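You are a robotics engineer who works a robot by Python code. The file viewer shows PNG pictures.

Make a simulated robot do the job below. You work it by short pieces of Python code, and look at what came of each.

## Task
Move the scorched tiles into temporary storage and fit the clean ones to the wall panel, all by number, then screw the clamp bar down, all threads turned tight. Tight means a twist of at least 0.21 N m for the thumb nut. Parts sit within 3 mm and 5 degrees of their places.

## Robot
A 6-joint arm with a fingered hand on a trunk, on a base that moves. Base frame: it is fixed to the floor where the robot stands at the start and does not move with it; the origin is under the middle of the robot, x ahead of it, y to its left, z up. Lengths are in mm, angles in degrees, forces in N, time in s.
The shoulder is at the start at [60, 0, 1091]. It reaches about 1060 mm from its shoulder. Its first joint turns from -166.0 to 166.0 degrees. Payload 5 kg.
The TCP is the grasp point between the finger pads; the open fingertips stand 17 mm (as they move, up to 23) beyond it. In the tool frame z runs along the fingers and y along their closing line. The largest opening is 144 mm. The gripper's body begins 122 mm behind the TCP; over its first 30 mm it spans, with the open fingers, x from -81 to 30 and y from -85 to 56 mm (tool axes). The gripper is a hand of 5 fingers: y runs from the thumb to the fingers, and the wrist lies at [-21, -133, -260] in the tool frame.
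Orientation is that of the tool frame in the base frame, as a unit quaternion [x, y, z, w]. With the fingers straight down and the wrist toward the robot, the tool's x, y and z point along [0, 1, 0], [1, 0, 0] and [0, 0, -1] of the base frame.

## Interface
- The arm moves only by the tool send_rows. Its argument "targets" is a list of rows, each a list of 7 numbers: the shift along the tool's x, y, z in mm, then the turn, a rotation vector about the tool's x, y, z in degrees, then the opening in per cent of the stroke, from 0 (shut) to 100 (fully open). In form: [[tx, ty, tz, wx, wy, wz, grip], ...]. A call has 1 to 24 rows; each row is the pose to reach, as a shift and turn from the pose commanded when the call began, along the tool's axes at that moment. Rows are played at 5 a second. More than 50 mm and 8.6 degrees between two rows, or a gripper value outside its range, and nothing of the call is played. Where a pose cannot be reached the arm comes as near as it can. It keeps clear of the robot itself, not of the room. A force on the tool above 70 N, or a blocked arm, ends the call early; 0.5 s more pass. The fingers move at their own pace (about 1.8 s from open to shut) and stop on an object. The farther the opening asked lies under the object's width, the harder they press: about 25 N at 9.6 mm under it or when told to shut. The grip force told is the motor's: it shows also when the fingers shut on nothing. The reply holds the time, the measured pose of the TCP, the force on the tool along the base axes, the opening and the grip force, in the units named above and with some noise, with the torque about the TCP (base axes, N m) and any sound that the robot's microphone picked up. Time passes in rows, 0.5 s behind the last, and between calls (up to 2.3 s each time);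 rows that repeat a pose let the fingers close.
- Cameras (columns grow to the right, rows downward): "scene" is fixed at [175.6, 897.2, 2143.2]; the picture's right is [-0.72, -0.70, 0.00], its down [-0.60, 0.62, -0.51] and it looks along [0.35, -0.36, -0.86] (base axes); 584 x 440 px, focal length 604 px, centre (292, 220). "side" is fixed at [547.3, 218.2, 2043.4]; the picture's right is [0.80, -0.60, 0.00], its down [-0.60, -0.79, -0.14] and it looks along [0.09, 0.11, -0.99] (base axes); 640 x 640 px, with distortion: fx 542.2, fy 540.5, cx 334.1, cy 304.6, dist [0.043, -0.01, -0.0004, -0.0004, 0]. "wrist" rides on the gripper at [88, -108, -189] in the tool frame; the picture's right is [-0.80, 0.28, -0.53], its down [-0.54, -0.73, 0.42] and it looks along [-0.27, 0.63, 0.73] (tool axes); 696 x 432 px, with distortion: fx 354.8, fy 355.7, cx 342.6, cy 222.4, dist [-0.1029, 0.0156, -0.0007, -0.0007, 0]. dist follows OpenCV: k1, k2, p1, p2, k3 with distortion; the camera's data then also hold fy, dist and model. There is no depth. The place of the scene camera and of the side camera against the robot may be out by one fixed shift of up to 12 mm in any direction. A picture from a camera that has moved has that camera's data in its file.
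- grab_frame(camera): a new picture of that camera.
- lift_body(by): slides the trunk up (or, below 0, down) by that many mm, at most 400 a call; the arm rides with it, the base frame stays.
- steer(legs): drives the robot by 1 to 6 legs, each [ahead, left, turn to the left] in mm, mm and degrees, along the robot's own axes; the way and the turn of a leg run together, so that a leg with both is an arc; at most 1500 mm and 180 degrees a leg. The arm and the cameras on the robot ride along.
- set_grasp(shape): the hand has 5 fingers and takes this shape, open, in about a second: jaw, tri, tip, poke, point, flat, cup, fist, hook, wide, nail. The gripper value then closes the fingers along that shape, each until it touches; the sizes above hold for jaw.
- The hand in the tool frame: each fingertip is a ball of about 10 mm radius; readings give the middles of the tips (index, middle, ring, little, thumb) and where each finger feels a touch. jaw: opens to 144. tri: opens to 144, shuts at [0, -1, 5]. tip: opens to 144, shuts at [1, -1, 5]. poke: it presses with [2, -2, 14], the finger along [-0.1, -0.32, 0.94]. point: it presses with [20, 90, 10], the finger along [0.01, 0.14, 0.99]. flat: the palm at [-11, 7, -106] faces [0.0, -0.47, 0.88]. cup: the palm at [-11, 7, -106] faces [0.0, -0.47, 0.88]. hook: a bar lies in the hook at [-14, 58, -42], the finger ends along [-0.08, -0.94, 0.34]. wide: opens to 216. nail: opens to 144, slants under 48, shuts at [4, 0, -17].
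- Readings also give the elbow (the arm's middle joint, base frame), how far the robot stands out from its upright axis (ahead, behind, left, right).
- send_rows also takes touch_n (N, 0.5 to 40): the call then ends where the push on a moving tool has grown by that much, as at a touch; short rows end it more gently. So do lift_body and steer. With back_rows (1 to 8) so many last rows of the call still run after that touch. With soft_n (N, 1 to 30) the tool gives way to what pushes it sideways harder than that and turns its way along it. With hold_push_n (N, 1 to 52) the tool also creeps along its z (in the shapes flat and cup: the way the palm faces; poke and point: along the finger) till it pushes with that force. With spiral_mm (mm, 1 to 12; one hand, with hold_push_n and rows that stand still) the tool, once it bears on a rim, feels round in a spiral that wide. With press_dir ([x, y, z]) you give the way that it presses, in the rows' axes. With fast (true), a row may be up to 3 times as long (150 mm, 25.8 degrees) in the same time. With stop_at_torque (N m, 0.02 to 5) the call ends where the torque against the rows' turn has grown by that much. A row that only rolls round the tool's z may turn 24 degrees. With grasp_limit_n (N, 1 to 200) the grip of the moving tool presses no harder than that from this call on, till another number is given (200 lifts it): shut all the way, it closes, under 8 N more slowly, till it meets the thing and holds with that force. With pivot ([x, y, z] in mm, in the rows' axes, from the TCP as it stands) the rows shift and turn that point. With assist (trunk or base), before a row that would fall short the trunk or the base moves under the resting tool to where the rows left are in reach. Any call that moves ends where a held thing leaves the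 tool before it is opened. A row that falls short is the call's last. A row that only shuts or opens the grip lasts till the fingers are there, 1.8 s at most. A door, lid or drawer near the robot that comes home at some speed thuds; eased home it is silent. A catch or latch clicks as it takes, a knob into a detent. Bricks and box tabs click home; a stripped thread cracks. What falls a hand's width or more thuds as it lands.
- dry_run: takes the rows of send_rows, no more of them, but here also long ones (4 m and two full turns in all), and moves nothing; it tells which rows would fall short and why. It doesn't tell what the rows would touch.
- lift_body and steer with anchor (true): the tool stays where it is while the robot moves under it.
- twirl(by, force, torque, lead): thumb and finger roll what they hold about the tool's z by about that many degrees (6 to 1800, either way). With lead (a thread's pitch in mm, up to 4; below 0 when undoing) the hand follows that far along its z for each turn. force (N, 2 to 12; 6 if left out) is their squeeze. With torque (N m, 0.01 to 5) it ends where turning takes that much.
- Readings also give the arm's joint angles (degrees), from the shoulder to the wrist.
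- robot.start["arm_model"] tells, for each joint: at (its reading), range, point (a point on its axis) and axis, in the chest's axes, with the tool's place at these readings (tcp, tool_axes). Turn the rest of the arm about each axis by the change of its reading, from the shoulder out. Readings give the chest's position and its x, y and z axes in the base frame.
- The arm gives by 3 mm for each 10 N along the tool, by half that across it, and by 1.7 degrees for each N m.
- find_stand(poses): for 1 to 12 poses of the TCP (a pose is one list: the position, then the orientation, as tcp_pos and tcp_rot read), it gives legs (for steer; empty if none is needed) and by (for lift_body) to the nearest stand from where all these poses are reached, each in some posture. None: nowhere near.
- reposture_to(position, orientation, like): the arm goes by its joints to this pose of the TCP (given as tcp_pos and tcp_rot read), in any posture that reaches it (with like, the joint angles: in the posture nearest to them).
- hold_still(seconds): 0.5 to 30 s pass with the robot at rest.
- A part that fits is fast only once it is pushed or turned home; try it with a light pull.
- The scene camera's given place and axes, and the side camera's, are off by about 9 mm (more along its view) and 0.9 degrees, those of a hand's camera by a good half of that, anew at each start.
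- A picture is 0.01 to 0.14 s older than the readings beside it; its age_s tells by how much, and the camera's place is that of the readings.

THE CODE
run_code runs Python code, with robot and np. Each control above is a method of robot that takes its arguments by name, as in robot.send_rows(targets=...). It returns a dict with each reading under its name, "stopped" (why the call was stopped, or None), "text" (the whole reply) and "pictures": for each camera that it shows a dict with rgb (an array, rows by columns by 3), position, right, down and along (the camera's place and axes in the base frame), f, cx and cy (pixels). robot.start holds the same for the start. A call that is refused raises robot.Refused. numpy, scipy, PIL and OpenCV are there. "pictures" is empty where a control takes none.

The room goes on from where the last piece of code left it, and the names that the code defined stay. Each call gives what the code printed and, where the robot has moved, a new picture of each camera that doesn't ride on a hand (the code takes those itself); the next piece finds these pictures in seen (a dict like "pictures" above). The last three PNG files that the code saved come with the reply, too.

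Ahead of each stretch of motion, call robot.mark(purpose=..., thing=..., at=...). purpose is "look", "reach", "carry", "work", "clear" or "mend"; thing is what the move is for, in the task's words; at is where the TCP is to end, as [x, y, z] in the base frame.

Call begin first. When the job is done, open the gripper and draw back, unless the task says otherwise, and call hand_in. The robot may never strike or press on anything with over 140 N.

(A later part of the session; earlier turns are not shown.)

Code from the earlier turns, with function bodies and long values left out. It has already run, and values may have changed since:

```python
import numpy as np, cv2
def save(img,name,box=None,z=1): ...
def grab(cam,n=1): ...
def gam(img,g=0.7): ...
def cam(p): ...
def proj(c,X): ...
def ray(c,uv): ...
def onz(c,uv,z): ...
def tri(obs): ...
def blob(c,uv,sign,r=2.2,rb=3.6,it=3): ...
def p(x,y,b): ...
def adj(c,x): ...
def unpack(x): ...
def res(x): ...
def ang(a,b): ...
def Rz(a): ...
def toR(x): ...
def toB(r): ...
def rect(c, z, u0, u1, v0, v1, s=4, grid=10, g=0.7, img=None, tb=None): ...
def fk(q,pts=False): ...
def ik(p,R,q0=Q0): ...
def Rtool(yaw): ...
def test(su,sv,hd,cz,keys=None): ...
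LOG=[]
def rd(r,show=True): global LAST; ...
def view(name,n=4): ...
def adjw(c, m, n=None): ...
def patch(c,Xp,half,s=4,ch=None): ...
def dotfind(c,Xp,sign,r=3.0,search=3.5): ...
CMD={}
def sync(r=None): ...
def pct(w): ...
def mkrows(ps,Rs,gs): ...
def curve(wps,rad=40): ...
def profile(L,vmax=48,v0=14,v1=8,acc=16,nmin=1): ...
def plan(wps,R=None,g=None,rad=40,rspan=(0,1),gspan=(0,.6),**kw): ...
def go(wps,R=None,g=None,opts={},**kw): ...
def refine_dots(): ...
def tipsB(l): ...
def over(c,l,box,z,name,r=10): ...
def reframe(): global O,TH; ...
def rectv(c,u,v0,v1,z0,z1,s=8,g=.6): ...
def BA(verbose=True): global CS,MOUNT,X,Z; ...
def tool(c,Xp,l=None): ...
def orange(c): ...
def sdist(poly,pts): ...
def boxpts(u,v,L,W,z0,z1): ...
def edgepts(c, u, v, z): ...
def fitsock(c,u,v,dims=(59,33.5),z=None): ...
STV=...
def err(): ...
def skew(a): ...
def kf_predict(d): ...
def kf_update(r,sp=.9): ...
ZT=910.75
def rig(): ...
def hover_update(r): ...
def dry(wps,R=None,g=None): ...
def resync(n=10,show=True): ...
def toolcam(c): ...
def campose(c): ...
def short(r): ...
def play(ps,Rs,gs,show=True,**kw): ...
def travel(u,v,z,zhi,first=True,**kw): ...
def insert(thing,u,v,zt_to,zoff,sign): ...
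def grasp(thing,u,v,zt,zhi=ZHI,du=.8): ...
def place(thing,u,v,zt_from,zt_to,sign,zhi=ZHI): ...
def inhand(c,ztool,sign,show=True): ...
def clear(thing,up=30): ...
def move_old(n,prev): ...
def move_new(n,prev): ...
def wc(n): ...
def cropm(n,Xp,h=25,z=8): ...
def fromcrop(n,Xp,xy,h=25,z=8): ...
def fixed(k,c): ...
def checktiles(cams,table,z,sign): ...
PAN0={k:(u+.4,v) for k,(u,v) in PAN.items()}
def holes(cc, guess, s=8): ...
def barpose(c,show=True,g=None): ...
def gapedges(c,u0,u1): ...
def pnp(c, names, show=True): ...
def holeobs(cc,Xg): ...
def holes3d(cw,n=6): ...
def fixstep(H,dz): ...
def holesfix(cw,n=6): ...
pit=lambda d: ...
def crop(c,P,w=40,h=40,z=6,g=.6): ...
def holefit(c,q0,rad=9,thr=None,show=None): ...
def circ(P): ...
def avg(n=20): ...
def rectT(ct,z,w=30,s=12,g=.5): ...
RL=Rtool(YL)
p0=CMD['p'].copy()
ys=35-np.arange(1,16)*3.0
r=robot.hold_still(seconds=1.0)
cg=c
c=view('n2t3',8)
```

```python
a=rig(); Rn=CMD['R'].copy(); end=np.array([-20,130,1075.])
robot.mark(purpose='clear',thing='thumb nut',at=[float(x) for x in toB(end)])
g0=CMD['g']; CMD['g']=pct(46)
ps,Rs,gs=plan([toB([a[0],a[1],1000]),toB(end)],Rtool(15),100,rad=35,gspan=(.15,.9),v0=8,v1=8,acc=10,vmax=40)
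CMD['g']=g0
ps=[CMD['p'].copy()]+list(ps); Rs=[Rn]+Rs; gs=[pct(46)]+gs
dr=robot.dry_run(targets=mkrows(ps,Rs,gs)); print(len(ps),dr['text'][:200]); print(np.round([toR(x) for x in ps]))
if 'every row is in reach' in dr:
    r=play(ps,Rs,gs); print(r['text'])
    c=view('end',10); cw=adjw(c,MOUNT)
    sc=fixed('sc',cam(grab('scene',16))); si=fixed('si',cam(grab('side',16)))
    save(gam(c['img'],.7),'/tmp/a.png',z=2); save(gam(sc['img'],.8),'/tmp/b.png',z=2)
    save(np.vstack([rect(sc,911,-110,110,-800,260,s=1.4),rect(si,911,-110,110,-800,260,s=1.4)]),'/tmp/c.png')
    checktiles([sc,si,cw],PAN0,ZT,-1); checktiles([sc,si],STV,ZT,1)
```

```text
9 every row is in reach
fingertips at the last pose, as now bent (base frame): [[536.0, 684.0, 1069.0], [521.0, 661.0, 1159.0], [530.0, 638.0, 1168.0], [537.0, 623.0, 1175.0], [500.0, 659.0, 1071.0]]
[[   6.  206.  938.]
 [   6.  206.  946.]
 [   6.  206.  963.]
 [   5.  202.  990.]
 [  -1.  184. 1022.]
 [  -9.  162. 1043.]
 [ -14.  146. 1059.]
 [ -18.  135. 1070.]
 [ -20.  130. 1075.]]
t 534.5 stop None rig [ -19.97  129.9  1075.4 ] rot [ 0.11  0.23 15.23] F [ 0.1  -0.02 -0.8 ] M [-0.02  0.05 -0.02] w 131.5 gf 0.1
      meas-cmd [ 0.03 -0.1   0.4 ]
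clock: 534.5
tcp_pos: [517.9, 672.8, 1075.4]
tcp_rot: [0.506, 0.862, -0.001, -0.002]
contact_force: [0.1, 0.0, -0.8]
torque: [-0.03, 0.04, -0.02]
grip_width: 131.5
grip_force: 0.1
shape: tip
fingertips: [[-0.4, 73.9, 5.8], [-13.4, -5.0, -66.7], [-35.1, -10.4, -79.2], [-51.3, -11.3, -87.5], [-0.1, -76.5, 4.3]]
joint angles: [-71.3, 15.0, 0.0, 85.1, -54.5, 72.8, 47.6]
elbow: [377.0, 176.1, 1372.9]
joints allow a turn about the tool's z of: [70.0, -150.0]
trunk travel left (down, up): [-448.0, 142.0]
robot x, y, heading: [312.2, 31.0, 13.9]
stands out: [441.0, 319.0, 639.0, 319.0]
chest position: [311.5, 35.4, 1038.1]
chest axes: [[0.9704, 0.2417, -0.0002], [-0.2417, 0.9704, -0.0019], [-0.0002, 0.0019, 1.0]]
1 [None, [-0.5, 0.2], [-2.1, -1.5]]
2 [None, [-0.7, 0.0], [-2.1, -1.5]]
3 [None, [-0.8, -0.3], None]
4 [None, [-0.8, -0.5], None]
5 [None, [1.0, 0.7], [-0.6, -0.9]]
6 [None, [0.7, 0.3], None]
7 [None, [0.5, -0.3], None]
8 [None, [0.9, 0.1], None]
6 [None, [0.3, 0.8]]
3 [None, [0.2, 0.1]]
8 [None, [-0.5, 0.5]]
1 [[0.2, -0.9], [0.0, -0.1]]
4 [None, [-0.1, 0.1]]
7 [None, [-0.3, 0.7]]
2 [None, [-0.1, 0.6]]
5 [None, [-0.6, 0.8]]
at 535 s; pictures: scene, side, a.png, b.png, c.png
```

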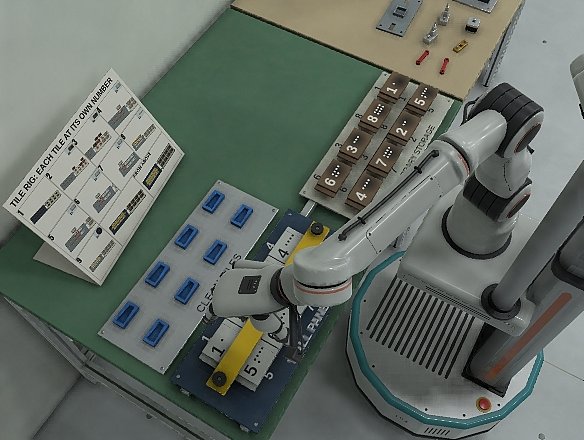

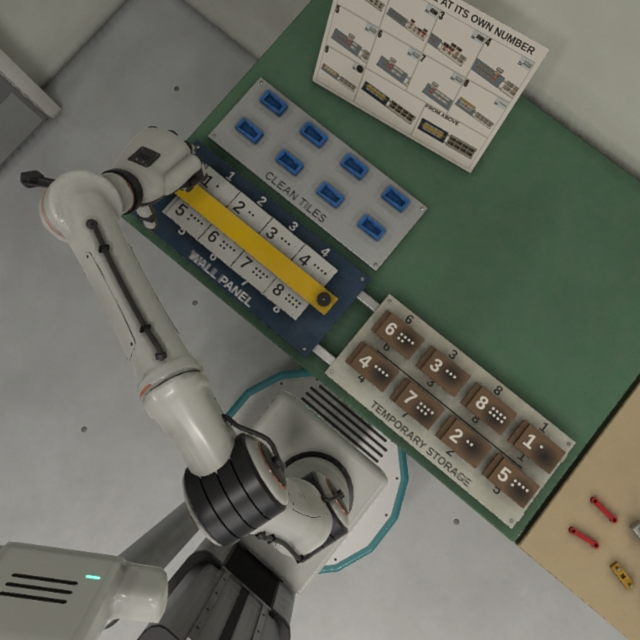

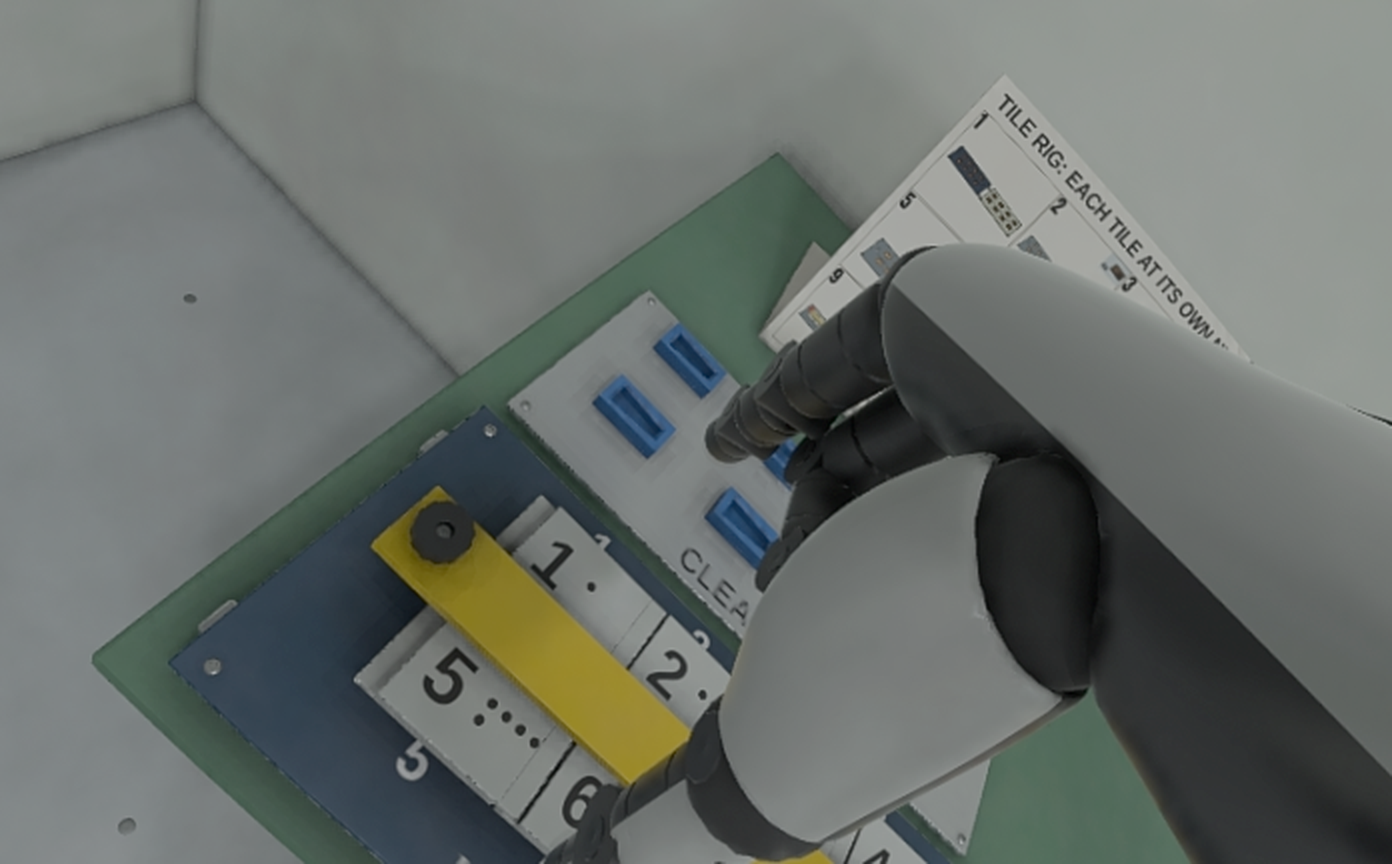

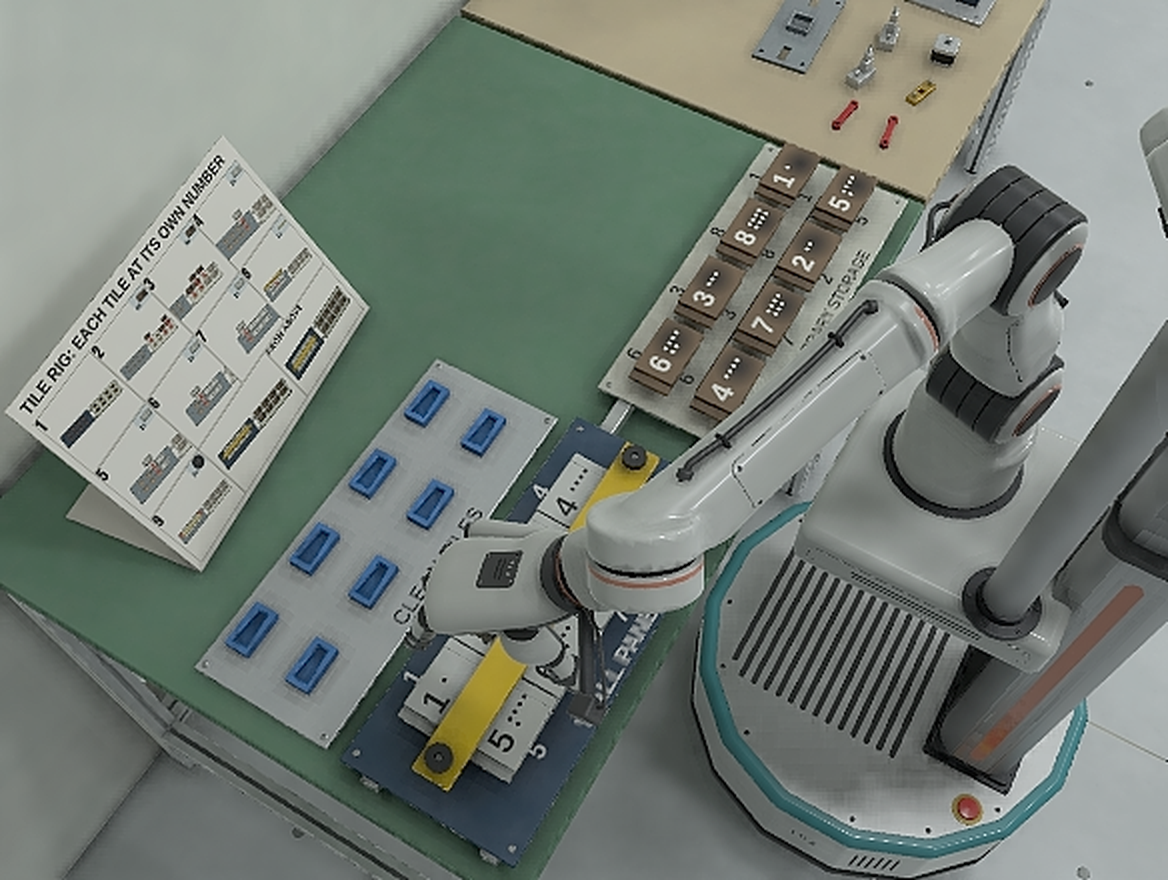

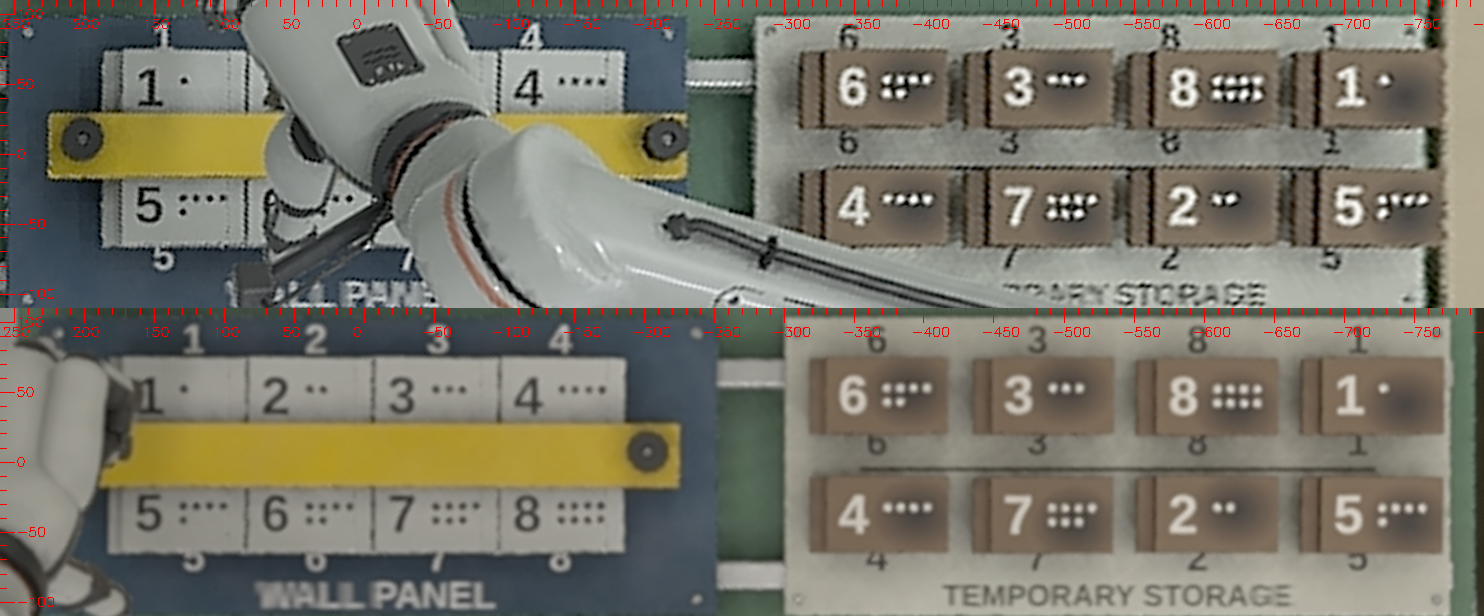

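```python
import re
keys=set(k for l in LOG for k in l); print(keys)
for l in LOG:
    for ln in l.get('text','').split('\n'):
        if re.search('sound|heard|crack|thud|click|microph',ln,re.I): print(l.get('clock'),ln[:160])
print('max force',max(np.linalg.norm(l['contact_force']) for l in LOG if 'contact_force' in l))
```

```text
{'stopped in row 15', "joints allow a turn about the tool's z of", 'mean force', 'stopped in row 4', 'stopped in row 5', 'joint angles', 'out of reach, approached as far as the arm can', 'stands out', 'stopped in row 13', 'stopped', 'fingers rolled', 'chest position', 'grip_width', 'fingertips', 'text', 'elbow', 'tcp_pos', 'chest axes', 'touch', 'strokes', 'torque', 'stopped in row 7', 'grip_force', 'clock', 'shape', 'contact_force', 'stopped in row 9', 'tcp_rot', 'stopped in row 10', 'stopped in row 8', 'trunk travel left (down, up)', 'robot x, y, heading'}
max force 15.28823076748909
at 535 s; pictures: none, as the robot has not moved
```

Request:
hand_in()

```text
Handed in.
```

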